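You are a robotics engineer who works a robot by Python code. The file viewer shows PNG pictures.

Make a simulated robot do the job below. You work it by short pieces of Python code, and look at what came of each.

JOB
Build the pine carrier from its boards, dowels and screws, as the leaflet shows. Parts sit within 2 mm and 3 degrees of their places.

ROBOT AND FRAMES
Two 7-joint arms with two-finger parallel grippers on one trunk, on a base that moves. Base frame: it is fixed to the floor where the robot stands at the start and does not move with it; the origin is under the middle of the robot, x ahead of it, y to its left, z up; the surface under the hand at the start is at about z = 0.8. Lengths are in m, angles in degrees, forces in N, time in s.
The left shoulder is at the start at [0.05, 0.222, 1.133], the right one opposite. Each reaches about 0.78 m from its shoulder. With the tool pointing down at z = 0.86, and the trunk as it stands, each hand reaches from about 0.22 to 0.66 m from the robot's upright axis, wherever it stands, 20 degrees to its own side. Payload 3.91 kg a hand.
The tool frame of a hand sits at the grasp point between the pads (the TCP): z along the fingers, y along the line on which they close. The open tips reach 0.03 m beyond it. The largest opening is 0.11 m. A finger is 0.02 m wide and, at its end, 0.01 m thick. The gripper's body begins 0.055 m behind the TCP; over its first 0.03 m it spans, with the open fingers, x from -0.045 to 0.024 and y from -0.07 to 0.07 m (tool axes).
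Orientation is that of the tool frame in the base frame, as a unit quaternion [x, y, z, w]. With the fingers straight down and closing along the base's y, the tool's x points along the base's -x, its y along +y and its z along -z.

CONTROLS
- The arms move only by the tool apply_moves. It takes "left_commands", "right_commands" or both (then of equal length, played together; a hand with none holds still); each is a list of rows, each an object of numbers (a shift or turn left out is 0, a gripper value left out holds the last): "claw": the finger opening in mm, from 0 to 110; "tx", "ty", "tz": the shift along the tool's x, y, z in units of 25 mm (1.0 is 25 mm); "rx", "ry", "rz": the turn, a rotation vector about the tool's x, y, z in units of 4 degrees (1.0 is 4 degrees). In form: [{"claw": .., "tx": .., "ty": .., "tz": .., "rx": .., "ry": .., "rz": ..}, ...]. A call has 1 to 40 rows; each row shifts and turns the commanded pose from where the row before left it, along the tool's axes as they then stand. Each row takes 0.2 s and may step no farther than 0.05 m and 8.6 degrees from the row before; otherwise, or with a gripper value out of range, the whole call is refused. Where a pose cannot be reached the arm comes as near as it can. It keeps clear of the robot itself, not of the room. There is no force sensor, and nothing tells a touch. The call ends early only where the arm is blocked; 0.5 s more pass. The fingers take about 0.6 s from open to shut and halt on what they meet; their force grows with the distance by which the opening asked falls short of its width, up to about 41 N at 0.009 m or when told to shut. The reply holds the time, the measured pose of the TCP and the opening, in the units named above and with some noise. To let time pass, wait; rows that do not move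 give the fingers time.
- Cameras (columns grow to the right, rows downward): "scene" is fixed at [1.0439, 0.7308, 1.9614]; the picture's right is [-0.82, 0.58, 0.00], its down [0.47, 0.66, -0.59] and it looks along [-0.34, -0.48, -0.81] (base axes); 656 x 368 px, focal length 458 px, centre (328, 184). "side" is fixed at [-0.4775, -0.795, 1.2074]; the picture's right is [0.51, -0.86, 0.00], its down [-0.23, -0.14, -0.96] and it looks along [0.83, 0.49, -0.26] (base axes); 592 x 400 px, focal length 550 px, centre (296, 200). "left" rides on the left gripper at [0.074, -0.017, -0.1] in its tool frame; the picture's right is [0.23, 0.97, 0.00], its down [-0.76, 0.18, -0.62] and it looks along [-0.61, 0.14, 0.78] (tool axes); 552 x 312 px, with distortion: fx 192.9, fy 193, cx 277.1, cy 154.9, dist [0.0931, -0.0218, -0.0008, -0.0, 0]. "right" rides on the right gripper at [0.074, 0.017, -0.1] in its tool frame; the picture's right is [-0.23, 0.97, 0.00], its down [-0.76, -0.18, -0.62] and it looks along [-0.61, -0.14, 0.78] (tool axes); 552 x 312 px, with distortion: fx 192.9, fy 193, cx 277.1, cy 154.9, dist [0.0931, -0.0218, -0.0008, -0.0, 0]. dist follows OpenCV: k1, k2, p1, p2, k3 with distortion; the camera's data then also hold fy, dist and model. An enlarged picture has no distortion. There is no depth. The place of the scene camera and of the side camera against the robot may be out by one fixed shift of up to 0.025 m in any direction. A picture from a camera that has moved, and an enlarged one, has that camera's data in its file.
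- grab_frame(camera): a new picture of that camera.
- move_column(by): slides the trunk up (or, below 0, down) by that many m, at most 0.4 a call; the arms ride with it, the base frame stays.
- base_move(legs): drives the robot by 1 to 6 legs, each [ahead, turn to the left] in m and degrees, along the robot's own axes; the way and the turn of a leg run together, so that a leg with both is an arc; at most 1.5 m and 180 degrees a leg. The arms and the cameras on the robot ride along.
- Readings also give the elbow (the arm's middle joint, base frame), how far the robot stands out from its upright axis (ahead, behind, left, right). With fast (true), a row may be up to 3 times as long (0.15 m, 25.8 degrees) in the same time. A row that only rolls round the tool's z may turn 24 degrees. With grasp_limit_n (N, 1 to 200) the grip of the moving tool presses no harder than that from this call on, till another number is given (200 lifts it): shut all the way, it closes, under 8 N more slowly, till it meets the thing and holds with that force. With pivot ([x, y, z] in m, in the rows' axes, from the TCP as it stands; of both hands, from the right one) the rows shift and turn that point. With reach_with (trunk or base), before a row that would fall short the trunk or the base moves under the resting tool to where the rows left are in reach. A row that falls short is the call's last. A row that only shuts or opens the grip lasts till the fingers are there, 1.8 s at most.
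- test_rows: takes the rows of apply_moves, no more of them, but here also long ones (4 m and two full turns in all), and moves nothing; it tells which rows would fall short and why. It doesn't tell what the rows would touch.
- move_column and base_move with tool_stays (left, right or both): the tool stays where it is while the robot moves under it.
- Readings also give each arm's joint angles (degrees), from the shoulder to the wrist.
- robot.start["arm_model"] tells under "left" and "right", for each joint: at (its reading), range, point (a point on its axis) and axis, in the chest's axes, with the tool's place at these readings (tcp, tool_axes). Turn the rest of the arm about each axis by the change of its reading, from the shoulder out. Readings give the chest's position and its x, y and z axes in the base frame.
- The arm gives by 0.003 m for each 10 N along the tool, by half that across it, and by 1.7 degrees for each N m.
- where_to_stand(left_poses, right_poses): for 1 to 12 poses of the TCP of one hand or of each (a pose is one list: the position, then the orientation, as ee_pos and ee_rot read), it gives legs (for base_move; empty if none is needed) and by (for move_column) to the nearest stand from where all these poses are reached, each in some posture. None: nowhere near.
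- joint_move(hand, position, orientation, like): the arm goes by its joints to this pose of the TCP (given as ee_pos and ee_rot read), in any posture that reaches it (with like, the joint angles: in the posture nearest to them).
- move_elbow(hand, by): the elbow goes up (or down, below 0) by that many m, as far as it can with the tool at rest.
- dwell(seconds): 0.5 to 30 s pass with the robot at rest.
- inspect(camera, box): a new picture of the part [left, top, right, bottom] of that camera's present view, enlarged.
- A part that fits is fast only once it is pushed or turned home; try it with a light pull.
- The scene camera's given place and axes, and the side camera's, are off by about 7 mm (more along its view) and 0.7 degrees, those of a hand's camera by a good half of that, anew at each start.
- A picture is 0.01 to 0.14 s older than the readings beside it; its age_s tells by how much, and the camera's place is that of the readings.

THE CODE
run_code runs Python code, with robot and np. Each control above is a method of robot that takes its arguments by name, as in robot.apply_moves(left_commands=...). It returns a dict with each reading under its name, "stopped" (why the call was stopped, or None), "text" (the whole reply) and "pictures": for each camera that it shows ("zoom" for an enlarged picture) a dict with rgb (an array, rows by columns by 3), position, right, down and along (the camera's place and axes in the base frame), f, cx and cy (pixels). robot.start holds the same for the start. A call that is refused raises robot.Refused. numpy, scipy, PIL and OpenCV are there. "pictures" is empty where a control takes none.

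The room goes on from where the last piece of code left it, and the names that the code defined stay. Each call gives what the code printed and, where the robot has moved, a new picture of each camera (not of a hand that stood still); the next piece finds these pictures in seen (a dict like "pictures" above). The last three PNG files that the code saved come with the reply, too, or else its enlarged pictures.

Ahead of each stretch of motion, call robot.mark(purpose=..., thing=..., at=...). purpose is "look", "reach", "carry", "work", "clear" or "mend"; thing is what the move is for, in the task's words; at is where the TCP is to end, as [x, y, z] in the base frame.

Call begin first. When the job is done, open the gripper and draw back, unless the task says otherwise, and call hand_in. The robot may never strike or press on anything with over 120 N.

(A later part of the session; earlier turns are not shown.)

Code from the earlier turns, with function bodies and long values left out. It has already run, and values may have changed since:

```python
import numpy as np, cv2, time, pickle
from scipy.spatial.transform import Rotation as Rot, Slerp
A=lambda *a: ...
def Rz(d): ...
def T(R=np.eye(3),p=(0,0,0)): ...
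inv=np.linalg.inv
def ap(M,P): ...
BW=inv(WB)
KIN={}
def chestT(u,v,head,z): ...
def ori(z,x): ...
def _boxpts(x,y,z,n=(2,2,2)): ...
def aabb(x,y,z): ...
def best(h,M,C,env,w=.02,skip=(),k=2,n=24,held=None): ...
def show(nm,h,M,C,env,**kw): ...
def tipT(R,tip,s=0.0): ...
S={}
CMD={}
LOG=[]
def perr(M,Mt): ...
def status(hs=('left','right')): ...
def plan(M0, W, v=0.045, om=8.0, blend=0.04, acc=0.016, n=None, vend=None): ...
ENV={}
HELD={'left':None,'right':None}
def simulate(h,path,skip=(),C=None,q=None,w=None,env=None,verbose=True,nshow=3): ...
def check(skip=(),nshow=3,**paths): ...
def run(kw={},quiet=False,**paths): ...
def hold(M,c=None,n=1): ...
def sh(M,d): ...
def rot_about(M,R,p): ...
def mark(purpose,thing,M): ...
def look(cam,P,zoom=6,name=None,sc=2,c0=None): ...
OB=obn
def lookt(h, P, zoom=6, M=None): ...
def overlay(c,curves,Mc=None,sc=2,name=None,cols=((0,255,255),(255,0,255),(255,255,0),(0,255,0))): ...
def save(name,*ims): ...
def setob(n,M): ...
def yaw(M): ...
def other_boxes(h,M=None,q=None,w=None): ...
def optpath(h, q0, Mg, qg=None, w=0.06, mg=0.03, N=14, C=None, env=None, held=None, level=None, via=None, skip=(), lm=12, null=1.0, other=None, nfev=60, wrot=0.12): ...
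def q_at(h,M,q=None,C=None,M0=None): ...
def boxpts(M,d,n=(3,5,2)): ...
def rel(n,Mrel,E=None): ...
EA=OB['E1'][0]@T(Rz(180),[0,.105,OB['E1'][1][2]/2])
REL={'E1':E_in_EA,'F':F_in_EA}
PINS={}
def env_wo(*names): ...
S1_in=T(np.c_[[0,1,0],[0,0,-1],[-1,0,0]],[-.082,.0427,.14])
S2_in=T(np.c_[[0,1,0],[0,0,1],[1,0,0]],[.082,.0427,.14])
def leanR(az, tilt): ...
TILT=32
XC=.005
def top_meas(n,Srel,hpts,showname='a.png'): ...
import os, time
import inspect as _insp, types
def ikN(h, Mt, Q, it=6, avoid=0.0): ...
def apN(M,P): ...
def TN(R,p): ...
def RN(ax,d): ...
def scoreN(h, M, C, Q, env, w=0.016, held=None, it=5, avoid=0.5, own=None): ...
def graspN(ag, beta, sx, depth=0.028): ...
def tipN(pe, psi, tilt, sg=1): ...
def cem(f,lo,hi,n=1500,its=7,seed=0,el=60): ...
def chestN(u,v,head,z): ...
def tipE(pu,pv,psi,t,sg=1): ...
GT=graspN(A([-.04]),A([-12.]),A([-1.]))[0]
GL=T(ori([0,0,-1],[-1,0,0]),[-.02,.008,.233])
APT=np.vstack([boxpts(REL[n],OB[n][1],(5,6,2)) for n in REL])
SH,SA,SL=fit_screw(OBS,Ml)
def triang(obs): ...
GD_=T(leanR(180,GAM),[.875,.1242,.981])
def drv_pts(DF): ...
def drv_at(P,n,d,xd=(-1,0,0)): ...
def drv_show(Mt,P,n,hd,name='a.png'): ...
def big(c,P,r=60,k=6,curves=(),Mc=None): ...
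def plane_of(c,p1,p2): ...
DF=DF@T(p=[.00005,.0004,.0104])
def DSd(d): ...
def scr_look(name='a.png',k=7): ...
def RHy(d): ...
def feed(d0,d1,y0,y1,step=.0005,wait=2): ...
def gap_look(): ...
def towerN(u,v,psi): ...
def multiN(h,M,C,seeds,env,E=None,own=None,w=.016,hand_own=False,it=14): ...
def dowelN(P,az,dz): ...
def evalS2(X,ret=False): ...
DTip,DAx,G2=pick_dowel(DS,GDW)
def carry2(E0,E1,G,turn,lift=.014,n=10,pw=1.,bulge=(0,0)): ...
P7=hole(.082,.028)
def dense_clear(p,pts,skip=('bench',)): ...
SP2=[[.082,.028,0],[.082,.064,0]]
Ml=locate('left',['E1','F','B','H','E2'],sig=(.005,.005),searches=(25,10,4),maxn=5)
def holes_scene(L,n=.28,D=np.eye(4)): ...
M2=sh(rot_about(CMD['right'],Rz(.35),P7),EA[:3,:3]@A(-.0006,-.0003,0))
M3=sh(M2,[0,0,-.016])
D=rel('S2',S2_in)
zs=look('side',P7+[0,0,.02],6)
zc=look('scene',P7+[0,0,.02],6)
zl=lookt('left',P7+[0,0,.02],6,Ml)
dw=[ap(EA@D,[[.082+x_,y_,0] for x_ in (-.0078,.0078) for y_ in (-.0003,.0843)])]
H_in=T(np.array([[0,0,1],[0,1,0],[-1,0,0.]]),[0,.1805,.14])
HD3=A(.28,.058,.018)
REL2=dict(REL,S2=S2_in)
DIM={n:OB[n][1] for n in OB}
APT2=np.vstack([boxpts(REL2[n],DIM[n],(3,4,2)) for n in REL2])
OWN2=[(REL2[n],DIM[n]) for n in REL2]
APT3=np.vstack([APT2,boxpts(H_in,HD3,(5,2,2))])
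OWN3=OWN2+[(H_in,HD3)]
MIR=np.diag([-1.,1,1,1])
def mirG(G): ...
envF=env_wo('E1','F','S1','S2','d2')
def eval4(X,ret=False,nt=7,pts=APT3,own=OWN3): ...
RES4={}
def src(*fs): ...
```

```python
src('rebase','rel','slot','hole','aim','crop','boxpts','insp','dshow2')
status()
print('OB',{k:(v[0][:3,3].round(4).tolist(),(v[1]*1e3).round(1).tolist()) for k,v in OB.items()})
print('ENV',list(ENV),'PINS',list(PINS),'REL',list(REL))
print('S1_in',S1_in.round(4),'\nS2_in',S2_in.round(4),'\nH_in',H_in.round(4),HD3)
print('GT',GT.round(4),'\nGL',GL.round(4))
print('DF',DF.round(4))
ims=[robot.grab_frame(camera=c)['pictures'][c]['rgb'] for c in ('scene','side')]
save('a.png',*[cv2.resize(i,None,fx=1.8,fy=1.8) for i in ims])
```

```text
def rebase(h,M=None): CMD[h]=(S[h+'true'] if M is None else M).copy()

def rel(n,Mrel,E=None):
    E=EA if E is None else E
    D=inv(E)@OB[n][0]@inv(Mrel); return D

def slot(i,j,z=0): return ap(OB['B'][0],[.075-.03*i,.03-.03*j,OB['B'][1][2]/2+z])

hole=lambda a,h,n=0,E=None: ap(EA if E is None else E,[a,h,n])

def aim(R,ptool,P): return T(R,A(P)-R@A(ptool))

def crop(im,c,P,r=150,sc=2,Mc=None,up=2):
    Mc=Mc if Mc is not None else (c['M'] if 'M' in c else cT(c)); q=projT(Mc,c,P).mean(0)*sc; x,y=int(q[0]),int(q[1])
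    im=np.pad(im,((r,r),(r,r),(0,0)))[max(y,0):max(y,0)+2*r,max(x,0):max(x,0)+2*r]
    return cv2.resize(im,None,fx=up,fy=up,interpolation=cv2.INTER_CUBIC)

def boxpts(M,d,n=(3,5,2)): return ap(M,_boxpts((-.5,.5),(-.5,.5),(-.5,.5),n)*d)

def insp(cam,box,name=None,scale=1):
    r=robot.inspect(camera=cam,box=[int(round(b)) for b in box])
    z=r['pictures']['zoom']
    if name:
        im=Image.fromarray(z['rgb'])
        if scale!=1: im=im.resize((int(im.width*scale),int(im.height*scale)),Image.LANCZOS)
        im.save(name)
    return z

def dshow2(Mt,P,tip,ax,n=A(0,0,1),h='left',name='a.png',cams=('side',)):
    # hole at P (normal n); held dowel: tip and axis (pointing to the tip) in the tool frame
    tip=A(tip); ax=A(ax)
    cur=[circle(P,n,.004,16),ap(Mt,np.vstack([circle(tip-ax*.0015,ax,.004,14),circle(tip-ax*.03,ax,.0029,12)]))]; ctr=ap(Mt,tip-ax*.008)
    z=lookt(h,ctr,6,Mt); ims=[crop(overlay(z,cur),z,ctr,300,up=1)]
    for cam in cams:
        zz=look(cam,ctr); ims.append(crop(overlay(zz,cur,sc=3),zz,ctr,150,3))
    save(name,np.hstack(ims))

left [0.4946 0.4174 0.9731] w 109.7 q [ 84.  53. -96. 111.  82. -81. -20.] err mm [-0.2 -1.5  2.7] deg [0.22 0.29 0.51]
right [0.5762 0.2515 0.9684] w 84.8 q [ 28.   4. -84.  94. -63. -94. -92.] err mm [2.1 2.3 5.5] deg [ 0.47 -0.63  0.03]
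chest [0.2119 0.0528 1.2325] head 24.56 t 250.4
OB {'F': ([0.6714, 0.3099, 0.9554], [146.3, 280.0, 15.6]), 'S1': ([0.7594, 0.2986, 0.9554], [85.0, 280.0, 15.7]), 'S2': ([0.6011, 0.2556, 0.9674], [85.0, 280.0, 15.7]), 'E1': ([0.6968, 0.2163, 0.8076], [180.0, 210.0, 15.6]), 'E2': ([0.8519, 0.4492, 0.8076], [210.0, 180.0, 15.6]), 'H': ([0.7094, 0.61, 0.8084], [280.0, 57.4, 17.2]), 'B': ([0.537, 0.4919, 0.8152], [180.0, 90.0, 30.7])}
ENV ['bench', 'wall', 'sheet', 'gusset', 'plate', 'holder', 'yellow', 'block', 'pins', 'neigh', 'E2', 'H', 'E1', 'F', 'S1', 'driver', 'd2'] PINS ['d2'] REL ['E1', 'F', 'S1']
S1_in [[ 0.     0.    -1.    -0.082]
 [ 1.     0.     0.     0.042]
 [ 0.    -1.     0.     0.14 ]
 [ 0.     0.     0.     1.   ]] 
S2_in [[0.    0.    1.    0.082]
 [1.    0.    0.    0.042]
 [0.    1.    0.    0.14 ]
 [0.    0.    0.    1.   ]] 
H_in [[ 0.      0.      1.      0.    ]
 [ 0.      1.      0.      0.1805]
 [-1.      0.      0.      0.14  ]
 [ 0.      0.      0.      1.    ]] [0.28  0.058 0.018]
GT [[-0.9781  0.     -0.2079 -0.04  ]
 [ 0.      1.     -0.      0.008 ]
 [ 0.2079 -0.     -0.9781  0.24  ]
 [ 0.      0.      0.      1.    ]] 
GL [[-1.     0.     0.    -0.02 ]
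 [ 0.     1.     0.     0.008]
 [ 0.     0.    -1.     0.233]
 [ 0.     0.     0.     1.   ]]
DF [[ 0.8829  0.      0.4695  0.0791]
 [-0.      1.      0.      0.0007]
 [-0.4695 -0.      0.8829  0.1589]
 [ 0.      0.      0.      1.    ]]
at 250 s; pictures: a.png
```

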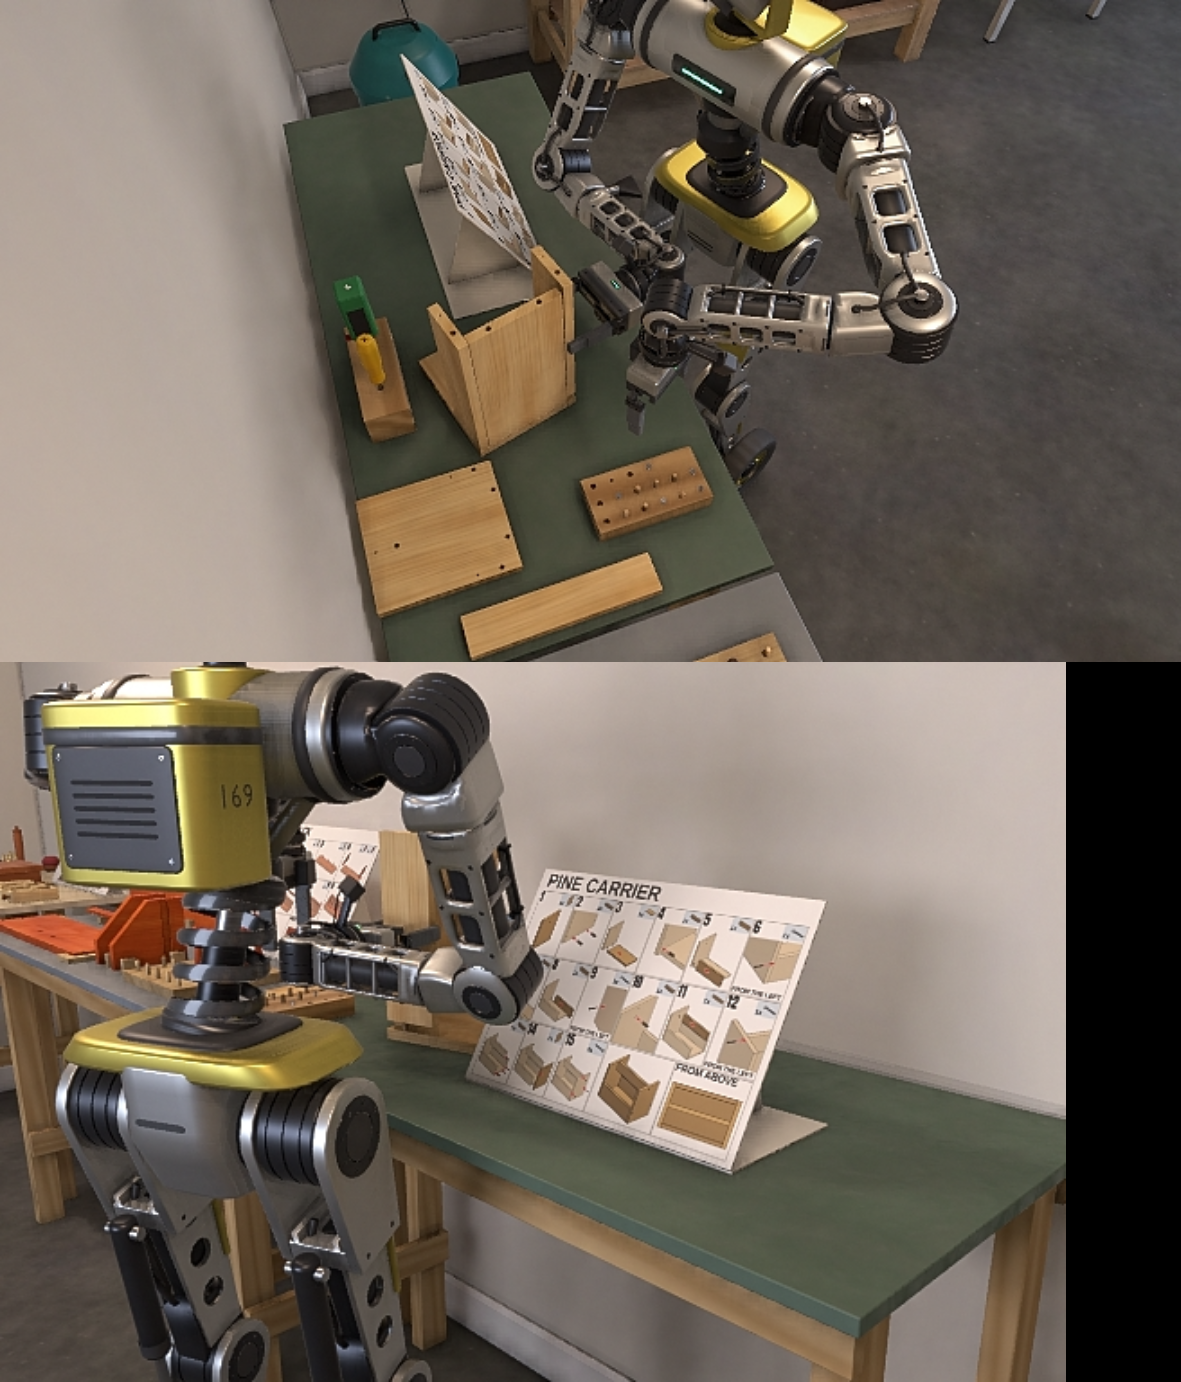

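```python
print(S['trunk'],np.degrees(KIN['left']['lim']).round().tolist(),np.degrees(KIN['right']['lim']).round().tolist())
print(list(envF),len(APT),len(APT2),len(APT3),[(b[0][:3,3].round(3).tolist(),b[1].round(3).tolist()) for b in OWN3],len(OWN2))
print(TILT,XC,DTip,DAx,SH,SA,SL,RES4)
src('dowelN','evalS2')
print(S['C'].round(4)); print([k for k in robot.start if k!='pictures'])
print(LOG[-1]['text'][:1500])
```

```text
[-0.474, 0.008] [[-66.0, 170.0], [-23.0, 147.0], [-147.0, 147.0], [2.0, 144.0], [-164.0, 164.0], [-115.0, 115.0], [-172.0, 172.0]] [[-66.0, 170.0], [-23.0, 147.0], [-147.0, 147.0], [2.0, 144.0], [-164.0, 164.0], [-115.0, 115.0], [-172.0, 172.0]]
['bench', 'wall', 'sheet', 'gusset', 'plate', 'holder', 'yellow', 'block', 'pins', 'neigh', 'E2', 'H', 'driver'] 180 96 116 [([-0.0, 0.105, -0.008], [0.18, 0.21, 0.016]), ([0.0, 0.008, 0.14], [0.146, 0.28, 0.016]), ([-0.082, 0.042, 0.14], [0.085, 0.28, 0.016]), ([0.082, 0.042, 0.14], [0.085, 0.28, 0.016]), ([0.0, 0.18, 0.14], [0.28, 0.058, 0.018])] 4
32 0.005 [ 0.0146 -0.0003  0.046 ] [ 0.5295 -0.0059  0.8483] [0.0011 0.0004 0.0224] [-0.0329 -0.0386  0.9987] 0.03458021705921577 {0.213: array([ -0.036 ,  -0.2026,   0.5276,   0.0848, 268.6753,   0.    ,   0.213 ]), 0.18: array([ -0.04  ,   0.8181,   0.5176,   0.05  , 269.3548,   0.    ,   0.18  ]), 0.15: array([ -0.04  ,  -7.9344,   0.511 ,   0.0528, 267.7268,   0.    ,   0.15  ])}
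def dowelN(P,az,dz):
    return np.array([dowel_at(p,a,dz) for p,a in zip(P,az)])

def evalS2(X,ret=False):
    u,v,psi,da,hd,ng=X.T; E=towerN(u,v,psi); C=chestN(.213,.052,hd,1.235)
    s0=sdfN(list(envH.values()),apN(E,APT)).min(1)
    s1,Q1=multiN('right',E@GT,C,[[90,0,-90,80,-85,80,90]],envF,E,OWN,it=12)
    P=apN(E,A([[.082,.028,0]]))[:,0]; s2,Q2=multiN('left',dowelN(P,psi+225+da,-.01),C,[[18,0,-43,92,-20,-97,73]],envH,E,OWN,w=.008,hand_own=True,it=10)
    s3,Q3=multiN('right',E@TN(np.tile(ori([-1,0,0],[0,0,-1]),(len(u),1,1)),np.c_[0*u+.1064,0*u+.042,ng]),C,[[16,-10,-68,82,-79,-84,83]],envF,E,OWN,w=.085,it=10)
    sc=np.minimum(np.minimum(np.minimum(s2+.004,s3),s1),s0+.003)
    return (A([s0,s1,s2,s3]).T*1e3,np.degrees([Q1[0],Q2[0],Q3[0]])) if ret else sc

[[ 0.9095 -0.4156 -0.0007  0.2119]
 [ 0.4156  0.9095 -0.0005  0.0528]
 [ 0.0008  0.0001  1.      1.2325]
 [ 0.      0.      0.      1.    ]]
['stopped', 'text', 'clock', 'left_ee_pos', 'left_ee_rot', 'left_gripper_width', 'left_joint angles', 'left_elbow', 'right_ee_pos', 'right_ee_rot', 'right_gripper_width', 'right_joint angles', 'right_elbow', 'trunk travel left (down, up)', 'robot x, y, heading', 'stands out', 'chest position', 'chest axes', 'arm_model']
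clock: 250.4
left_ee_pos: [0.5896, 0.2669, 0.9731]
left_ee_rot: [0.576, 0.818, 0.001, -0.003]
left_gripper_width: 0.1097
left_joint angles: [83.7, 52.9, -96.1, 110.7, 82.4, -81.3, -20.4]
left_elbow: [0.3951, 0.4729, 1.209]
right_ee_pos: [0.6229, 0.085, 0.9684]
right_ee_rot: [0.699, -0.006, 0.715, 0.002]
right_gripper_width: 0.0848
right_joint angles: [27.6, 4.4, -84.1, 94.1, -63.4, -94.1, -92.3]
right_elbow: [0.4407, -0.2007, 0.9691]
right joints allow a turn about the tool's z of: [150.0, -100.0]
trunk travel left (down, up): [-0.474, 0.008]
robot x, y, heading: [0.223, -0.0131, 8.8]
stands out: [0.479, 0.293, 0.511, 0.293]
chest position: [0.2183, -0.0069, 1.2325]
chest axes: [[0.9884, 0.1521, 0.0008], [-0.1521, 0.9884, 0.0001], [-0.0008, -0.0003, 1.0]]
at 250 s; pictures: none, as the robot has not moved
```

```python
last=None
for r in LOG:
    if 'chest position' not in r: continue
    x,y,hd=r['robot x, y, heading']; b=ap(BW,[x,y,0]); c=ap(BW,r['chest position']); h=hd+yaw(BW)
    key=(b[:2].round(3).tolist(),round(h,0),c.round(2).tolist())
    if key!=last: print(r['clock'],b[:2].round(4),'%.2f'%h,c.round(4),(Rz(-h)@(c-b)).round(4),r['stands out'])
    last=key
print(KIN['left']['p'][:2],KIN['right']['p'][:2])
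```

```text
0.0 [-0.0023  0.0014] 15.81 [ 0.0003 -0.0001  1.1341] [ 0.0021 -0.0022  1.1341] [0.533, 0.293, 0.513, 0.363]
8.4 [0.2128 0.0517] -0.19 [0.2133 0.0531 1.1343] [0.0005 0.0014 1.1343] [0.436, 0.293, 0.573, 0.545]
12.6 [0.2131 0.0517] -0.19 [0.2122 0.0517 1.1372] [-0.0008 -0.      1.1372] [0.519, 0.293, 0.515, 0.545]
20.2 [0.213  0.0517] -0.19 [0.2096 0.0508 1.1349] [-0.0034 -0.0009  1.1349] [0.518, 0.293, 0.513, 0.546]
22.4 [0.2131 0.0517] -0.19 [0.2136 0.0507 1.1354] [ 0.0005 -0.001   1.1354] [0.385, 0.293, 0.578, 0.545]
25.9 [0.2131 0.0517] -0.19 [0.2138 0.0523 1.1328] [0.0008 0.0006 1.1328] [0.595, 0.293, 0.462, 0.545]
30.2 [0.213  0.0517] -0.19 [0.2097 0.0504 1.1353] [-0.0033 -0.0013  1.1353] [0.596, 0.293, 0.458, 0.546]
32.7 [0.2131 0.0517] -0.19 [0.212  0.0509 1.1337] [-0.0011 -0.0008  1.1337] [0.426, 0.293, 0.496, 0.545]
34.7 [0.2131 0.0517] -0.19 [0.2122 0.0516 1.1362] [-0.0009 -0.0002  1.1362] [0.342, 0.293, 0.519, 0.545]
39.3 [0.2131 0.0517] -0.19 [0.2128 0.0517 1.1342] [-0.0003  0.      1.1342] [0.332, 0.293, 0.568, 0.545]
52.6 [0.2131 0.0517] -0.19 [0.2131 0.0523 1.2313] [0.     0.0006 1.2313] [0.473, 0.293, 0.564, 0.545]
55.0 [0.2131 0.0517] -0.19 [0.2125 0.0522 1.2359] [-0.0005  0.0005  1.2359] [0.56, 0.293, 0.487, 0.545]
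69.7 [0.2131 0.0517] -0.19 [0.2143 0.0517 1.2349] [0.0012 0.     1.2349] [0.563, 0.293, 0.487, 0.545]
74.5 [0.2131 0.0517] -0.19 [0.2132 0.0517 1.2359] [0.0001 0.     1.2359] [0.537, 0.293, 0.425, 0.545]
76.0 [0.2131 0.0517] -0.19 [0.2131 0.0528 1.2333] [-0.      0.0011  1.2333] [0.531, 0.293, 0.427, 0.545]
81.5 [0.2131 0.0517] -0.19 [0.2135 0.0518 1.2357] [0.0004 0.0001 1.2357] [0.408, 0.293, 0.577, 0.545]
85.9 [0.2131 0.0517] -0.19 [0.2138 0.0529 1.2344] [0.0007 0.0012 1.2344] [0.401, 0.293, 0.46, 0.545]
112.2 [0.2131 0.0517] -0.19 [0.2133 0.0514 1.235 ] [ 0.0002 -0.0003  1.235 ] [0.433, 0.293, 0.427, 0.517]
117.0 [0.2131 0.0517] -0.19 [0.2132 0.0516 1.2343] [ 0.0001 -0.0001  1.2343] [0.499, 0.293, 0.421, 0.517]
128.1 [0.2131 0.0517] -0.19 [0.2121 0.0524 1.2369] [-0.001   0.0006  1.2369] [0.412, 0.293, 0.568, 0.293]
133.8 [0.2131 0.0517] -0.19 [0.2128 0.052  1.2323] [-0.0003  0.0003  1.2323] [0.412, 0.293, 0.571, 0.558]
138.4 [0.2131 0.0517] -0.19 [0.214  0.0522 1.2353] [0.0009 0.0005 1.2353] [0.453, 0.293, 0.523, 0.517]
147.6 [0.2131 0.0517] -0.19 [0.2132 0.0519 1.2333] [0.0002 0.0002 1.2333] [0.683, 0.293, 0.319, 0.518]
220.0 [0.2181 0.0482] 24.61 [0.2134 0.0512 1.233 ] [-0.003   0.0047  1.233 ] [0.579, 0.293, 0.515, 0.326]
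239.0 [0.2181 0.0482] 24.61 [0.2135 0.0519 1.2352] [-0.0026  0.0054  1.2352] [0.601, 0.293, 0.511, 0.478]
247.4 [0.2181 0.0482] 24.61 [0.2126 0.0514 1.2334] [-0.0037  0.0052  1.2334] [0.479, 0.293, 0.511, 0.293]
[[0.05   0.1578 0.    ]
 [0.05   0.2222 0.    ]] [[ 0.05   -0.1578  0.    ]
 [ 0.05   -0.2222  0.    ]]
at 250 s; pictures: none, as the robot has not moved
```

```python
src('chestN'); print(chestN(.213,.052,A([0.]),1.235)[0].round(3))
```

```text
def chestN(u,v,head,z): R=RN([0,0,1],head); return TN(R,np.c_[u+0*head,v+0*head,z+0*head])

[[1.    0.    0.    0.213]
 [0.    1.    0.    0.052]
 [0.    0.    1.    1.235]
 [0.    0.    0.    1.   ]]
at 250 s; pictures: none, as the robot has not moved
```

```python
def tipY(pe,psi,t): R=RN([0,0,1],psi+180)@RN([1,0,0],t); return TN(R,np.c_[pe,0*psi+.7998]-R@A(0,0,-.0156))
def graspY(hg,beta):
    b=np.radians(beta); z=np.c_[0*b,np.sin(b),-np.cos(b)]; x=np.c_[0*b,np.cos(b),np.sin(b)]; R=np.stack([x,np.cross(z,x),z],2)
    return TN(R,np.c_[0*b,hg,.28+.004-.055*np.cos(b)+np.abs(np.sin(b))*.03])
OWNH=OWN3[:4]+[(T(p=[0,.1805,.14]),A(.018,.058,.28))]
print(OWN3[4][0].round(2))
def denseF(boxes,k=.035): return np.vstack([ap(M,_boxpts((-.5,.5),(-.5,.5),(-.5,.5),np.maximum(2,np.ceil(d/k).astype(int)+1))*d) for M,d in boxes])
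APTD=denseF(OWN3,.06); print(len(APTD))
def Rcol(z,x): 
    x=x-z*(x*z).sum(1)[:,None]; x/=np.linalg.norm(x,axis=1)[:,None]; return np.stack([x,np.cross(z,x),z],2)
def leanN(az,t):
    a=np.radians(az); t=np.radians(t)+0*a; z=-np.c_[np.cos(a)*np.sin(t),np.sin(a)*np.sin(t),np.cos(t)]; return Rcol(z,np.c_[np.cos(a),np.sin(a),0*a])
def dowN(P,az,dz):
    R=leanN(az,TILT); return TN(R,P+[0,0,dz]-R@A(.0146,0,.046))
envY={k:v for k,v in envF.items() if k!='H'}
def evalY(X,ret=False,side=-1):
    pu,pv,psi,hg,beta,head,bu,da,ng,gam=X.T; N=len(X); C=chestN(bu,.052,head,1.235); G=graspY(hg,beta); pe=np.c_[pu,pv]; sc={}; QQ={}
    Q=np.tile(np.radians([100,-5,-94,81,-85,74,10]),(N,1)); D=np.full(N,9.); MG=np.full(N,99.)
    for i,t in enumerate((0,22,45,68,90)):
        E=tipY(pe,psi,0*psi+t); Q,d,mg=scoreN('right',E@G,C,Q,envY,held=apN(E,APTD),own=(E,OWN3),it=12 if i==0 else 7,avoid=.8); D=np.minimum(D,d); MG=np.minimum(MG,mg); QQ['R%d'%t]=Q
    sc['Rd']=D; sc['Rm']=MG/600; n=E[:,:3,2]; P=apN(E,A([[0,.196,-.0156]]))[:,0]; back=np.tile([-1.,0,0],(N,1))
    sc['com']=apN(E,A([[0,.06,.10]]))[:,0,0]-.398-.012
    Rs=Rcol(n,back); sc['scr'],QQ['scr']=multiN('left',TN(Rs,P-n*.06),C,[[75,54,-120,89,12,63,133]],envY,it=10)
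    sc['drv'],QQ['drv']=multiN('left',TN(Rs,P-n*.03)@inv(DF),C,[[60,60,-110,90,12,63,133]],{k:v for k,v in envY.items() if k!='driver'},w=.042,it=10)
    E=tipY(pe,psi,0*psi); P=apN(E,A([[0,.165,0]]))[:,0]
    sc['dow'],QQ['dow']=multiN('left',dowN(P,da,-.01),C,[[18,0,-43,92,-20,-97,73],[60,40,-80,100,60,-80,0]],envF,E,OWN2,w=.008,hand_own=True,it=10)
    g=np.radians(gam); z=np.c_[-side*np.cos(g),0*g,-np.sin(g)]; Rh=Rcol(z,np.tile([0,0,1.],(N,1))); Mh=E@TN(Rh,np.c_[0*g,0*g+.1805,ng+.02]-z*.024)
    sc['hin'],QQ['hin']=multiN('left',Mh,C,[[-10,30,-30,110,0,-20,0],[20,60,-90,110,60,-80,60],[0,20,-40,110,-90,40,-60],[40,60,-100,100,-30,70,-90]],envY,E,OWN2,w=.058,it=12)
    s=np.min(list(sc.values()),0)
    if ret: print({k:round(v[0]*1e3) for k,v in sc.items()},{k:np.degrees(v[0]).round().astype(int).tolist() for k,v in QQ.items()})
    return s
t0=time.time()
for hd,bu in (((-.1,.1),(.2129,.213)),((-20,15),(.15,.213))):
    x,s=cem(evalY,[.42,.0,140,.17,-30,hd[0],bu[0],60,.10,0],[.65,.25,200,.19,30,hd[1],bu[1],260,.22,30],n=400,its=7,el=30)
    print(x.round(3),round(s*1e3,1),time.time()-t0); evalY(x[None],True)
```

```text
[[ 0.    0.    1.    0.  ]
 [ 0.    1.    0.    0.18]
 [-1.    0.    0.    0.14]
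 [ 0.    0.    0.    1.  ]]
184
[  0.465   0.167 177.384   0.17   29.435  -0.016   0.213 124.885   0.105   7.476] 0.7 25.223937273025513
{'Rd': 1, 'Rm': 1, 'com': 49, 'scr': 36, 'drv': 3, 'dow': 16, 'hin': 22} {'R0': [93, -23, -92, 84, -98, 59, 22], 'R22': [90, 8, -92, 123, -121, 45, 40], 'R45': [71, 46, -93, 143, -142, 19, 32], 'R68': [69, 68, -120, 132, -150, -37, 16], 'R90': [54, 57, -127, 98, -150, -85, 6], 'scr': [71, 78, -122, 114, 5, 57, 126], 'drv': [53, 98, -113, 106, 20, 69, 115], 'dow': [29, 91, -86, 125, 56, -15, -10], 'hin': [-42, 78, -45, 131, -90, -75, -51]}
[  0.436   0.004 180.073   0.182  23.53   -1.864   0.15  136.447   0.129   7.873] 12.9 48.86293172836304
{'Rd': 14, 'Rm': 13, 'com': 26, 'scr': 41, 'drv': 26, 'dow': 17, 'hin': 14} {'R0': [95, 2, -94, 109, -93, 62, 17], 'R22': [90, 39, -88, 134, -92, 46, 4], 'R45': [68, 77, -80, 136, -43, 36, -66], 'R68': [47, 86, -81, 114, 0, 65, -124], 'R90': [36, 69, -88, 76, 12, 102, -141], 'scr': [60, 55, -109, 119, 26, 28, 111], 'drv': [42, 84, -104, 128, 45, 41, 85], 'dow': [0, 54, -52, 134, 16, -57, 26], 'hin': [-20, 42, -65, 136, -84, -73, -92]}
at 250 s; pictures: none, as the robot has not moved
```

```python
envD={k:v for k,v in envY.items() if k!='driver'}
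APTD3=denseF(OWN3,.05)
def RAx(ax,d): return Rot.from_rotvec(ax*np.radians(d)[:,None]).as_matrix()
def evalX(X,ret=False):
    ag,beta,pu,pv,psi,head,bu,ph,ta,pd=X.T; N=len(X); C=chestN(bu,.052,head,1.235); G=mirG(graspN(ag,beta,-np.ones(N))); pe=np.c_[pu,pv]; sc={}; QQ={}
    Q=np.tile(np.radians([100,-14,-97,81,-80,77,9]),(N,1)); D=np.full(N,9.); MG=np.full(N,99.)
    for i,t in enumerate((0,18,36,54,72,90)):
        E=tipN(pe,psi,0*psi+t,-1); Q,d,mg=scoreN('right',E@G,C,Q,envY,held=apN(E,APTD3),own=(E,OWN3),it=12 if i==0 else 7,avoid=.8); D=np.minimum(D,d); MG=np.minimum(MG,mg); QQ['R%d'%t]=Q
    sc['Rd']=D; sc['Rm']=MG/600; n=E[:,:3,2]; back=np.tile([-1.,0,0],(N,1)); Rs=Rcol(n,back)
    P=apN(E,A([[.082,.064,-.0156]]))[:,0]
    sc['scr9'],QQ['scr9']=multiN('left',TN(Rs,P-n*.05),C,[[75,54,-120,89,12,63,133]],envY,it=8)
    sc['drv9'],QQ['drv9']=multiN('left',TN(Rs,P+n*.01)@inv(DF),C,[[60,60,-110,90,12,63,133]],envD,w=.042,it=8)
    P=apN(E,A([[0,.196,-.0156]]))[:,0]; R2=RAx(n,ph)@Rs@RN([0,1,0],-ta)
    sc['scr12'],QQ['scr12']=multiN('left',TN(R2,P-n*.016-R2[:,:,2]*.0225),C,[[75,54,-120,89,12,63,133],[40,40,-60,90,-20,63,30],[20,30,-30,90,-60,63,-30]],envY,it=10)
    sc['drv12'],QQ['drv12']=multiN('left',TN(RAx(n,pd)@Rs,P+n*.01)@inv(DF),C,[[60,60,-110,90,12,63,133],[20,30,-40,90,-20,63,30]],envD,w=.042,it=10)
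    Q,e,_=ikN('left',inv(C)@GD_,np.tile(np.radians([75,17,-70,69,50,-80,55]),(N,1)),8); sc['pick']=np.where(e<.002,(np.degrees(Q[:,3])-35)/1000,-e); QQ['pick']=Q
    s=np.min(list(sc.values()),0)+.02*np.mean(np.minimum(list(sc.values()),.04),0)
    if ret: print({k:round(v[0]*1e3) for k,v in sc.items()},{k:np.degrees(v[0]).round().astype(int).tolist() for k,v in QQ.items()})
    return s
t0=time.time(); RX={}
for key,hd,bu in (('a',(-.1,.1),(.2129,.213)),('b',(-20,15),(.2129,.213)),('c',(-20,15),(.15,.213))):
    x,s=cem(evalX,[-.055,-15,.49,.02,255,hd[0],bu[0],-180,0,-120],[-.02,15,.56,.14,280,hd[1],bu[1],180,30,120],n=350,its=8,el=30)
    print(x.round(3),round(s*1e3,1),time.time()-t0); evalX(x[None],True); RX[key]=x
```

```text
[ -0.039   6.292   0.525   0.051 268.482  -0.097   0.213 176.946   8.178  31.593] 14.1 30.513076066970825
{'Rd': 15, 'Rm': 14, 'scr9': 42, 'drv9': 29, 'scr12': 36, 'drv12': 46, 'pick': 14} {'R0': [98, -13, -96, 87, -81, 89, 10], 'R18': [97, 15, -91, 116, -86, 77, 13], 'R36': [89, 46, -87, 134, -89, 62, -1], 'R54': [74, 76, -87, 136, -72, 44, -42], 'R72': [58, 85, -91, 120, -29, 44, -104], 'R90': [45, 75, -96, 93, -2, 67, -140], 'scr9': [59, 59, -115, 119, 21, 35, 110], 'drv9': [39, 82, -107, 124, 40, 45, 85], 'scr12': [10, 56, -82, 112, -21, 39, -53], 'drv12': [13, 64, -108, 99, 30, 76, 42], 'pick': [73, 7, -73, 49, 49, -69, 43]}
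[  -0.035   -4.155    0.519    0.029  267.555   -8.491    0.213 -173.496   25.26   -28.226] 21.1 62.40285849571228
{'Rd': 21, 'Rm': 21, 'scr9': 35, 'drv9': 25, 'scr12': 27, 'drv12': 23, 'pick': 29} {'R0': [97, -10, -95, 95, -84, 79, 8], 'R18': [94, 18, -91, 119, -88, 67, 6], 'R36': [84, 48, -87, 131, -84, 52, -16], 'R54': [66, 70, -83, 127, -55, 43, -64], 'R72': [46, 74, -79, 109, -22, 55, -111], 'R90': [35, 62, -80, 79, -6, 81, -134], 'scr9': [52, 64, -112, 123, 28, 33, 98], 'drv9': [34, 85, -111, 128, 48, 50, 71], 'scr12': [0, 51, -64, 112, -49, 49, -36], 'drv12': [18, 76, -122, 121, 53, 54, 71], 'pick': [71, 23, -71, 64, 48, -73, 50]}
[  -0.022   -4.015    0.512    0.02   266.481  -10.41     0.195 -171.645   25.866  -30.634] 25.5 95.25770926475525
{'Rd': 26, 'Rm': 25, 'scr9': 36, 'drv9': 25, 'scr12': 29, 'drv12': 29, 'pick': 25} {'R0': [97, -8, -95, 95, -84, 79, 6], 'R18': [94, 20, -91, 118, -87, 66, 1], 'R36': [83, 48, -88, 128, -82, 53, -22], 'R54': [65, 68, -83, 123, -54, 45, -68], 'R72': [46, 71, -78, 104, -23, 58, -111], 'R90': [35, 57, -78, 72, -8, 83, -132], 'scr9': [52, 64, -112, 122, 28, 33, 99], 'drv9': [34, 85, -110, 127, 49, 50, 71], 'scr12': [1, 51, -64, 112, -49, 49, -36], 'drv12': [19, 77, -122, 122, 54, 52, 73], 'pick': [71, 23, -71, 60, 49, -71, 47]}
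at 250 s; pictures: none, as the robot has not moved
```

```python
def evalH(X,ag,beta,head,bu,ret=False):
    cu,cv,cp,da,ng,gam,pa=X.T; N=len(X); o=np.ones(N); C=chestN(bu*o,.052,head*o,1.235); G=mirG(graspN(ag*o,beta*o,-o)); sc={}; QQ={}
    E=tipN(np.c_[cu,cv],cp,0*cp,-1)
    Q,d,mg=scoreN('right',E@G,C,np.tile(np.radians([100,-14,-97,61,-80,77,9]),(N,1)),envY,held=apN(E,APTD3),own=(E,OWN3),it=12,avoid=.8); sc['Rd']=d+.008; sc['Rm']=np.minimum(mg/600,(np.degrees(Q[:,3])-20)/1000); QQ['R']=Q
    P=apN(E,A([[0,.165,0]]))[:,0]; sc['sup']=apN(E,A([[0,.18,0]]))[:,0,0]-.398
    sc['dow'],QQ['dow']=multiN('left',dowN(P,da,-.01),C,[[18,0,-43,92,-20,-97,73],[60,40,-80,100,60,-80,0]],envF,E,OWN2,w=.008,hand_own=True,it=10)
    g=np.radians(gam); z=np.c_[-np.cos(g),0*g,-np.sin(g)]; Rh=Rcol(z,np.tile([0,0,1.],(N,1))); Mh=E@TN(Rh,np.c_[0*g,0*g+.1805,ng+.02]-z*.024)
    sc['hin'],QQ['hin']=multiN('left',Mh,C,[[60,55,-115,110,20,45,30],[10,56,-82,112,-21,39,50]],envY,E,OWN2,w=.058,it=12)
    Rp_=RN([0,0,1],pa)@ori([0,0,-1],[0,1,0]); Mp=E@TN(Rp_,np.tile([0,.175,.25],(N,1)))
    sc['pp'],QQ['pp']=multiN('left',Mp,C,[[90,50,-96,125,82,-81,-20]],envY,E,OWN3,w=.11,it=12)
    s=np.min(list(sc.values()),0)+.02*np.mean(np.minimum(list(sc.values()),.04),0)
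    if ret: print({k:round(v[0]*1e3) for k,v in sc.items()},{k:np.degrees(v[0]).round().astype(int).tolist() for k,v in QQ.items()})
    return s
for ag,beta,head in ((-.039,6.3,0),(-.03,3,-5),(-.035,-4,-8.5),(-.02,3,-8.5)):
    x,s=cem(lambda X:evalH(X,ag,beta,head,.213),[.58,.06,215,60,.10,0,-50],[.76,.2,300,200,.22,.1,50],n=300,its=7,el=30)
    print(ag,beta,head,x.round(3),round(s*1e3,1)); evalH(x[None],ag,beta,head,.213,True)
```

```text
-0.039 6.3 0 [  0.632   0.099 298.577 141.982   0.1     0.056 -17.603] 8.9
{'Rd': 9, 'Rm': 9, 'sup': 33, 'dow': 15, 'hin': 32, 'pp': 11} {'R': [96, -18, -96, 74, -85, 90, -27], 'dow': [-2, 38, -66, 135, -5, -72, 36], 'hin': [40, 58, -123, 125, 72, 48, 132], 'pp': [96, 21, -89, 137, 96, -88, 128]}
-0.03 3 -5 [  0.69    0.06  297.798 123.874   0.102   0.1    12.724] 8.7
{'Rd': 8, 'Rm': 13, 'sup': 90, 'dow': 19, 'hin': 36, 'pp': 29} {'R': [95, -15, -96, 66, -85, 88, -42], 'dow': [11, 37, -62, 128, 16, -67, 19], 'hin': [12, 57, -80, 123, 65, 28, 140], 'pp': [96, 22, -91, 127, 95, -88, 150]}
-0.035 -4 -8.5 [  0.689   0.066 300.    162.081   0.114   0.048 -20.361] 8.6
{'Rd': 8, 'Rm': 9, 'sup': 90, 'dow': 19, 'hin': 29, 'pp': 24} {'R': [93, -17, -94, 64, -82, 84, -48], 'dow': [-2, 24, -60, 127, -16, -86, 53], 'hin': [6, 59, -77, 127, 72, 32, 130], 'pp': [95, 25, -90, 129, 95, -89, 122]}
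-0.02 3 -8.5 [  0.671   0.064 299.575 131.724   0.102   0.07  -37.478] 8.6
{'Rd': 8, 'Rm': 10, 'sup': 72, 'dow': 19, 'hin': 32, 'pp': 20} {'R': [95, -17, -95, 69, -85, 88, -43], 'dow': [3, 37, -61, 132, 3, -71, 31], 'hin': [4, 58, -80, 125, 69, 34, 131], 'pp': [95, 23, -89, 132, 95, -89, 109]}
at 250 s; pictures: none, as the robot has not moved
```

```python
envY['plate']=aabb((.54,.733),(-.364,.058),(.70,.825))
for ag,beta,head in ((-.039,6.3,0),(-.03,3,-5),(-.02,10,-8.5),(-.02,10,5)):
    x,s=cem(lambda X:evalH(X,ag,beta,head,.213),[.58,.06,215,60,.10,0,-50],[.76,.2,290,200,.22,.1,50],n=300,its=7,el=30)
    print(ag,beta,head,x.round(3),round(s*1e3,1)); evalH(x[None],ag,beta,head,.213,True)
```

```text
-0.039 6.3 0 [  0.638   0.087 290.    161.385   0.117   0.078 -28.908] 8.8
{'Rd': 9, 'Rm': 8, 'sup': 40, 'dow': 17, 'hin': 30, 'pp': 9} {'R': [96, -18, -96, 68, -85, 91, -24], 'dow': [-7, 32, -63, 134, -17, -81, 50], 'hin': [50, 64, -125, 126, 57, 41, 152], 'pp': [95, 26, -89, 139, 96, -89, 104]}
-0.03 3 -5 [  0.645   0.084 289.93  141.29    0.1     0.071   4.027] 5.2
{'Rd': 5, 'Rm': 5, 'sup': 47, 'dow': 12, 'hin': 35, 'pp': 5} {'R': [95, -20, -95, 66, -85, 88, -30], 'dow': [-5, 43, -61, 137, -4, -70, 39], 'hin': [45, 65, -123, 123, 58, 46, 149], 'pp': [96, 30, -90, 141, 96, -88, 140]}
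-0.02 10 -8.5 [  0.626   0.065 290.    102.391   0.1     0.038 -50.   ] 1.1
{'Rd': 1, 'Rm': 1, 'sup': 28, 'dow': 14, 'hin': 32, 'pp': 1} {'R': [97, -22, -97, 70, -85, 92, -27], 'dow': [10, 54, -68, 135, 24, -55, 6], 'hin': [39, 64, -123, 125, 64, 49, 138], 'pp': [95, 26, -88, 143, 96, -88, 96]}
-0.02 10 5 [  0.65    0.098 290.    138.95    0.105   0.015  14.083] 16.1
{'Rd': 16, 'Rm': 17, 'sup': 53, 'dow': 19, 'hin': 20, 'pp': 16} {'R': [98, -13, -99, 70, -83, 92, -23], 'dow': [4, 41, -62, 133, 8, -68, 26], 'hin': [58, 59, -129, 120, 54, 42, 160], 'pp': [96, 24, -90, 135, 96, -88, 139]}
at 250 s; pictures: none, as the robot has not moved
```

```python
r0=S['right'].copy(); M4=sh(CMD['right'],[0,0,-.005])
mark('work','side 2',sh(S['right'],[0,0,-.003]))
run(right=plan(CMD['right'],[M4],v=.002,acc=.002))
print('moved',perr(S['right'],r0))
top=ap(EA,[.082,.042,.29]); low=ap(EA,[.082,.042,.02])
zs=look('side',top); zc=look('scene',top); zl=look('scene',low)
cv=[ap(EA,[[.082+a,h,.29] for a in (-.0078,.0078) for h in np.linspace(-.0005,.0845,8)])]
save('a.png',np.hstack([big(zs,top,100,4,cv)[0],big(zc,top,100,4,cv)[0]]))
```

```text
right joints allow a turn about the tool's z of : [150.0, -100.0]
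right [0.5765 0.2507 0.9648] w 84.9 q [ 28.   4. -84.  93. -64. -94. -92.] err mm [2.4 1.5 6.9] deg [ 0.48 -0.96 -0.05]
chest [0.2116 0.0526 1.2325] head 24.56 t 251.3
moved (array([ 0.3414, -0.8387, -3.6   ]), array([ 0.0093, -0.3335, -0.0829]))
at 251 s; pictures: scene, right, side, a.png
```

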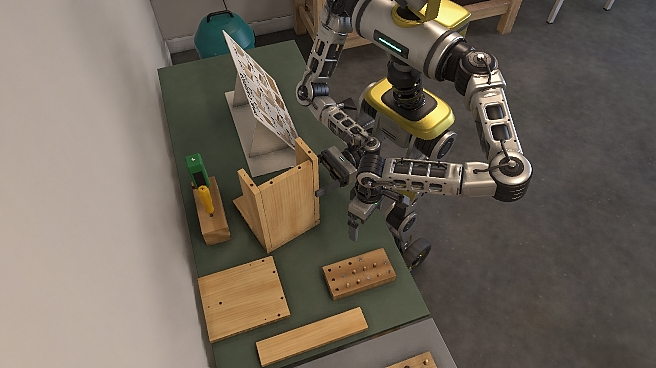

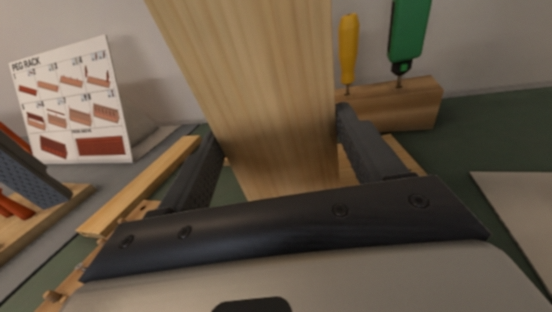

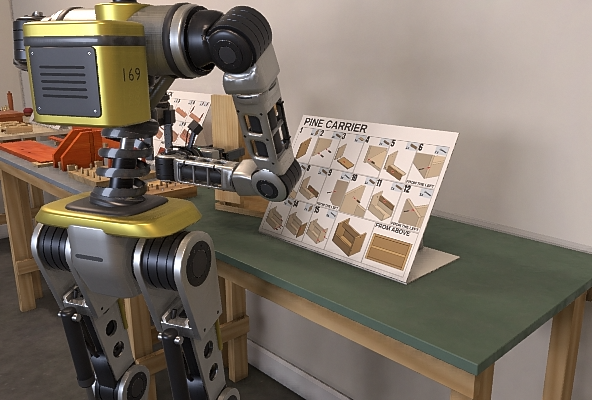

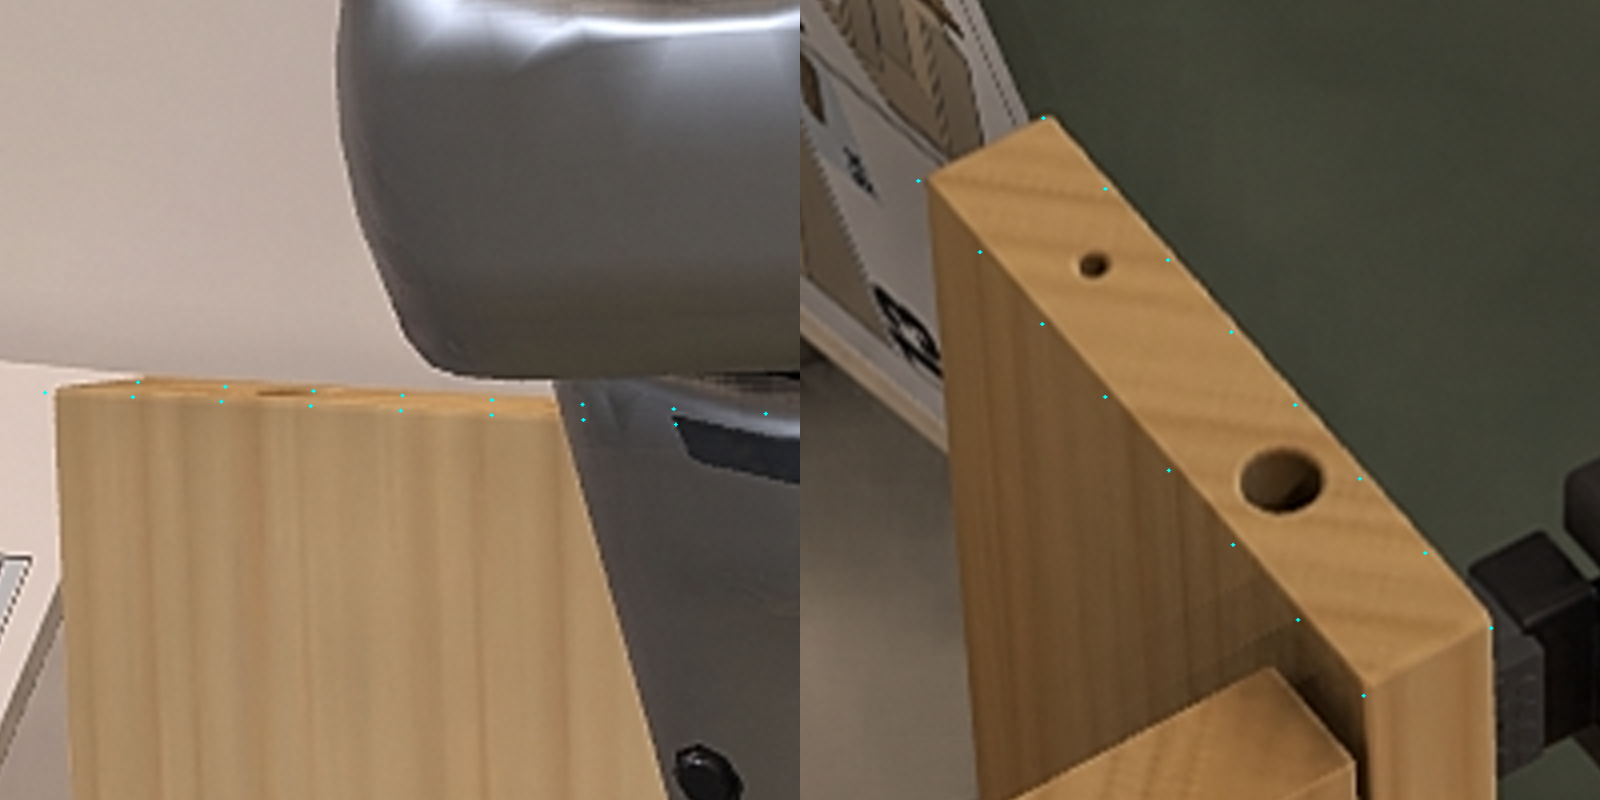

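```python
HD2=-8.5; AG2,BE2=-.035,-2.
G2=mirG(graspN(A([AG2]),A([BE2]),-np.ones(1)))[0]; TP2=(.519,.032,267.6); ET2=tipE(*TP2,0,-1)
print(G2.round(3),(ET2@G2)[:3,3])
setob('S2',EA@T(p=[0,0,.0105])@S2_in); ENV['S2']=OB['S2']; HELD['right']=None
dh=HD2-yaw(S['C']); cb=A(.213,.052,0); pre=lambda M:rot_about(M,Rz(-dh),cb)
RSB=T((ET2@G2)[:3,:3],[.52,-.085,1.10]); LP=lambda a,h,n:EA@T(ori([0,0,-1],[1,0,0]),[a,h,n])
Cn=chestT(.213,.052,HD2,1.234); show('RSB','right',RSB,Cn,ENV,w=.06); show('LP','left',LP(.082,.036,.36),Cn,ENV,w=.11); show('LP low','left',LP(.082,.036,.21),Cn,env_wo('S2','F'),w=.11)
Re=sh(CMD['right'],[0,0,.0065]); Rb=Re@T(p=[0,0,-.05])
WR=optpath('right',q_at('right',Rb),pre(RSB),[97,25,-92,125,-84,70,10],w=.104,mg=.03,other={})
pR=plan(CMD['right'],[Re],v=.004,acc=.004)+hold(Re,104,2)+plan(Re,[Rb]+WR[:6]+[(WR[6],50)]+WR[7:],blend=.02)
WL=optpath('left',S['leftq'],pre(LP(.082,.036,.36)),[95,20,-90,110,90,-85,100],w=.11,other={})
pL=plan(CMD['left'],WL,blend=.02); pL=hold(CMD['left'],None,len(pR)-len(pL))+pL
check(left=pL,right=pR,nshow=5)
```

```text
[[ 0.999  0.     0.035  0.035]
 [ 0.    -1.     0.     0.008]
 [ 0.035  0.    -0.999  0.231]
 [ 0.     0.     0.     1.   ]] [0.5162 0.1572 1.0461]
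RSB right 
    0.039 [103.  37. -92. 125. -78.  87.  -8.] (0.1342, 'body', 'sheet') elbow [ 0.45 -0.37  1.29]
    0.039 [104.  37. -93. 125. -77.  86.  -8.] (0.1342, 'body', 'sheet') elbow [ 0.45 -0.37  1.29]
LP left 
    0.039 [ 133.   64. -112.  119.  114.  -96.   77.] (0.1245, 'body', 'S2') elbow [0.45 0.5  1.33]
    0.036 [ 129.   64. -108.  119.  113.  -97.   77.] (0.1245, 'body', 'S2') elbow [0.45 0.5  1.32]
LP low left 
    0.038 [ 101.   68. -106.  125.  -90.   83. -100.] (0.1012, 'box', 'S1') elbow [0.46 0.51 1.25]
    0.038 [  93.   69.  -98.  125.  -92.   85. -100.] (0.1012, 'box', 'S1') elbow [0.46 0.51 1.24]
optpath right costs [0.048] len 0.50 q end [ 117.   35. -106.  125.  -71.   76.  -12.]
optpath left costs [0.013] len 0.22 q end [ 114.   65.  -90.  119.  110. -104.   80.]
left 31 rows; ik err 0.0 mm; limit margin (10, 6, 30); q end [ 110.   65.  -86.  119.  109. -105.   80.] clear [(94, 'tip', 'pins', 0), (97, 'box', 'S2', 0), (104, 'box', 'F', 0), (109, 'tip', 'block', 0), (119, 'body', 'S2', 21)]
right 31 rows; ik err 0.0 mm; limit margin (17, 6, 5); q end [ 130.   31. -120.  125.  -64.   65.  -17.] clear [(-1, 'tip', 'S2', 0), (7, 'tip', 'F', 0), (27, 'body', 'S2', 21), (27, 'elbow', 'sheet', 17), (41, 'finger', 'S2', 11)]
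arm gap (0.001, 'body', 'tip', 15)
test_rows: every row is in reach
at 251 s; pictures: scene, side
```

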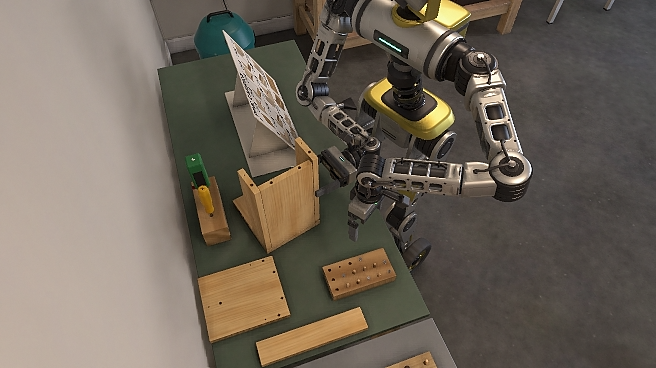

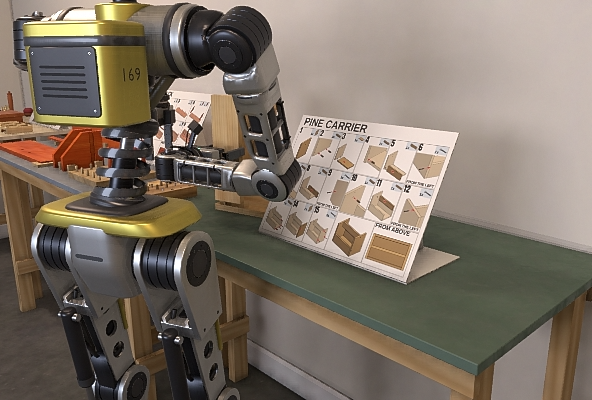

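```python
LA=LP(.082,.036,.35)
WL=optpath('left',S['leftq'],pre(LA),[114,65,-95,119,110,-100,80],w=.11,other={}); qL=S['leftoptq']
pL=plan(CMD['left'],WL,blend=.02)
WR=optpath('right',q_at('right',Rb),pre(RSB),[103,37,-92,125,-78,80,-8],w=.104,mg=.035,other=other_boxes('right',pre(LA),qL,.11))
pR=plan(CMD['right'],[Re],v=.004,acc=.004)+hold(Re,104,2)+plan(Re,[Rb]+WR[:2]+[(WR[2],45)]+WR[3:],blend=.02)
check(left=pL,right=pR,nshow=5)
Q,_=simulate('right',pR,verbose=False)
for (m,c),q in list(zip(pR,Q))[::2]: print(m[:3,3].round(3),m[:3,2].round(2),np.degrees(q).round(),c)
```

```text
optpath left costs [0.011] len 0.21 q end [ 110.   66.  -88.  120.  108. -103.   80.]
optpath right costs [0.056] len 0.55 q end [ 135.   28. -125.  125.  -60.   60.  -20.]
left 15 rows; ik err 0.0 mm; limit margin (11, 6, 14); q end [ 108.   65.  -85.  120.  107. -104.   80.] clear [(99, 'box', 'S2', 0), (100, 'tip', 'pins', 0), (106, 'box', 'F', 0), (115, 'tip', 'block', 0), (120, 'body', 'S2', 6)]
right 32 rows; ik err 0.0 mm; limit margin (14, 3, 31); q end [ 143.   22. -133.  125.  -52.   53.  -26.] clear [(-1, 'tip', 'S2', 0), (7, 'tip', 'F', 0), (28, 'elbow', 'sheet', 16), (32, 'body', 'S2', 20), (46, 'wrist', 'waist', 7)]
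arm gap (0.016, 'tip', 'tip', 16)
test_rows: every row is in reach 
[0.574 0.249 0.961] [0.97 0.26 0.01] [ 27.   5. -84.  94. -63. -94. -92.] None
[0.574 0.249 0.964] [0.97 0.26 0.01] [ 27.   5. -84.  94. -63. -94. -92.] 104
[0.559 0.245 0.964] [0.97 0.26 0.01] [ 26.   5. -85.  96. -65. -96. -93.] None
[0.514 0.252 0.978] [0.92 0.38 0.09] [ 25.   4. -92.  98. -71. -95. -91.] None
[0.496 0.28  1.002] [0.8  0.56 0.23] [ 30.   6. -96.  99. -74. -87. -84.] None
[0.481 0.31  1.026] [0.62 0.71 0.34] [ 36.   7. -99. 100. -76. -77. -75.] None
[0.473 0.346 1.052] [0.4  0.82 0.41] [  45.    6. -101.   98.  -77.  -65.  -65.] None
[0.464 0.389 1.082] [0.14 0.9  0.41] [  55.    5. -101.   95.  -77.  -51.  -53.] None
[0.462 0.391 1.105] [-0.07  0.96  0.25] [  66.   10. -100.  102.  -67.  -35.  -51.] None
[0.462 0.334 1.119] [-0.24  0.97  0.04] [  78.   22. -103.  116.  -53.  -21.  -53.] None
[0.464 0.288 1.125] [-0.4   0.9  -0.17] [  88.   31. -104.  122.  -49.   -3.  -49.] None
[0.48  0.249 1.125] [-0.44  0.8  -0.42] [ 103.   36. -110.  123.  -45.   12.  -44.] None
[0.495 0.21  1.121] [-0.4   0.65 -0.65] [ 118.   36. -118.  125.  -45.   24.  -38.] None
[0.508 0.172 1.115] [-0.3   0.47 -0.83] [ 130.   34. -124.  126.  -46.   34.  -33.] None
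[0.524 0.138 1.108] [-0.17  0.27 -0.95] [ 138.   29. -129.  126.  -49.   44.  -29.] None
[0.541 0.11  1.101] [-0.04  0.07 -1.  ] [ 142.   23. -133.  125.  -51.   51.  -26.] None
at 251 s; pictures: scene, side
```

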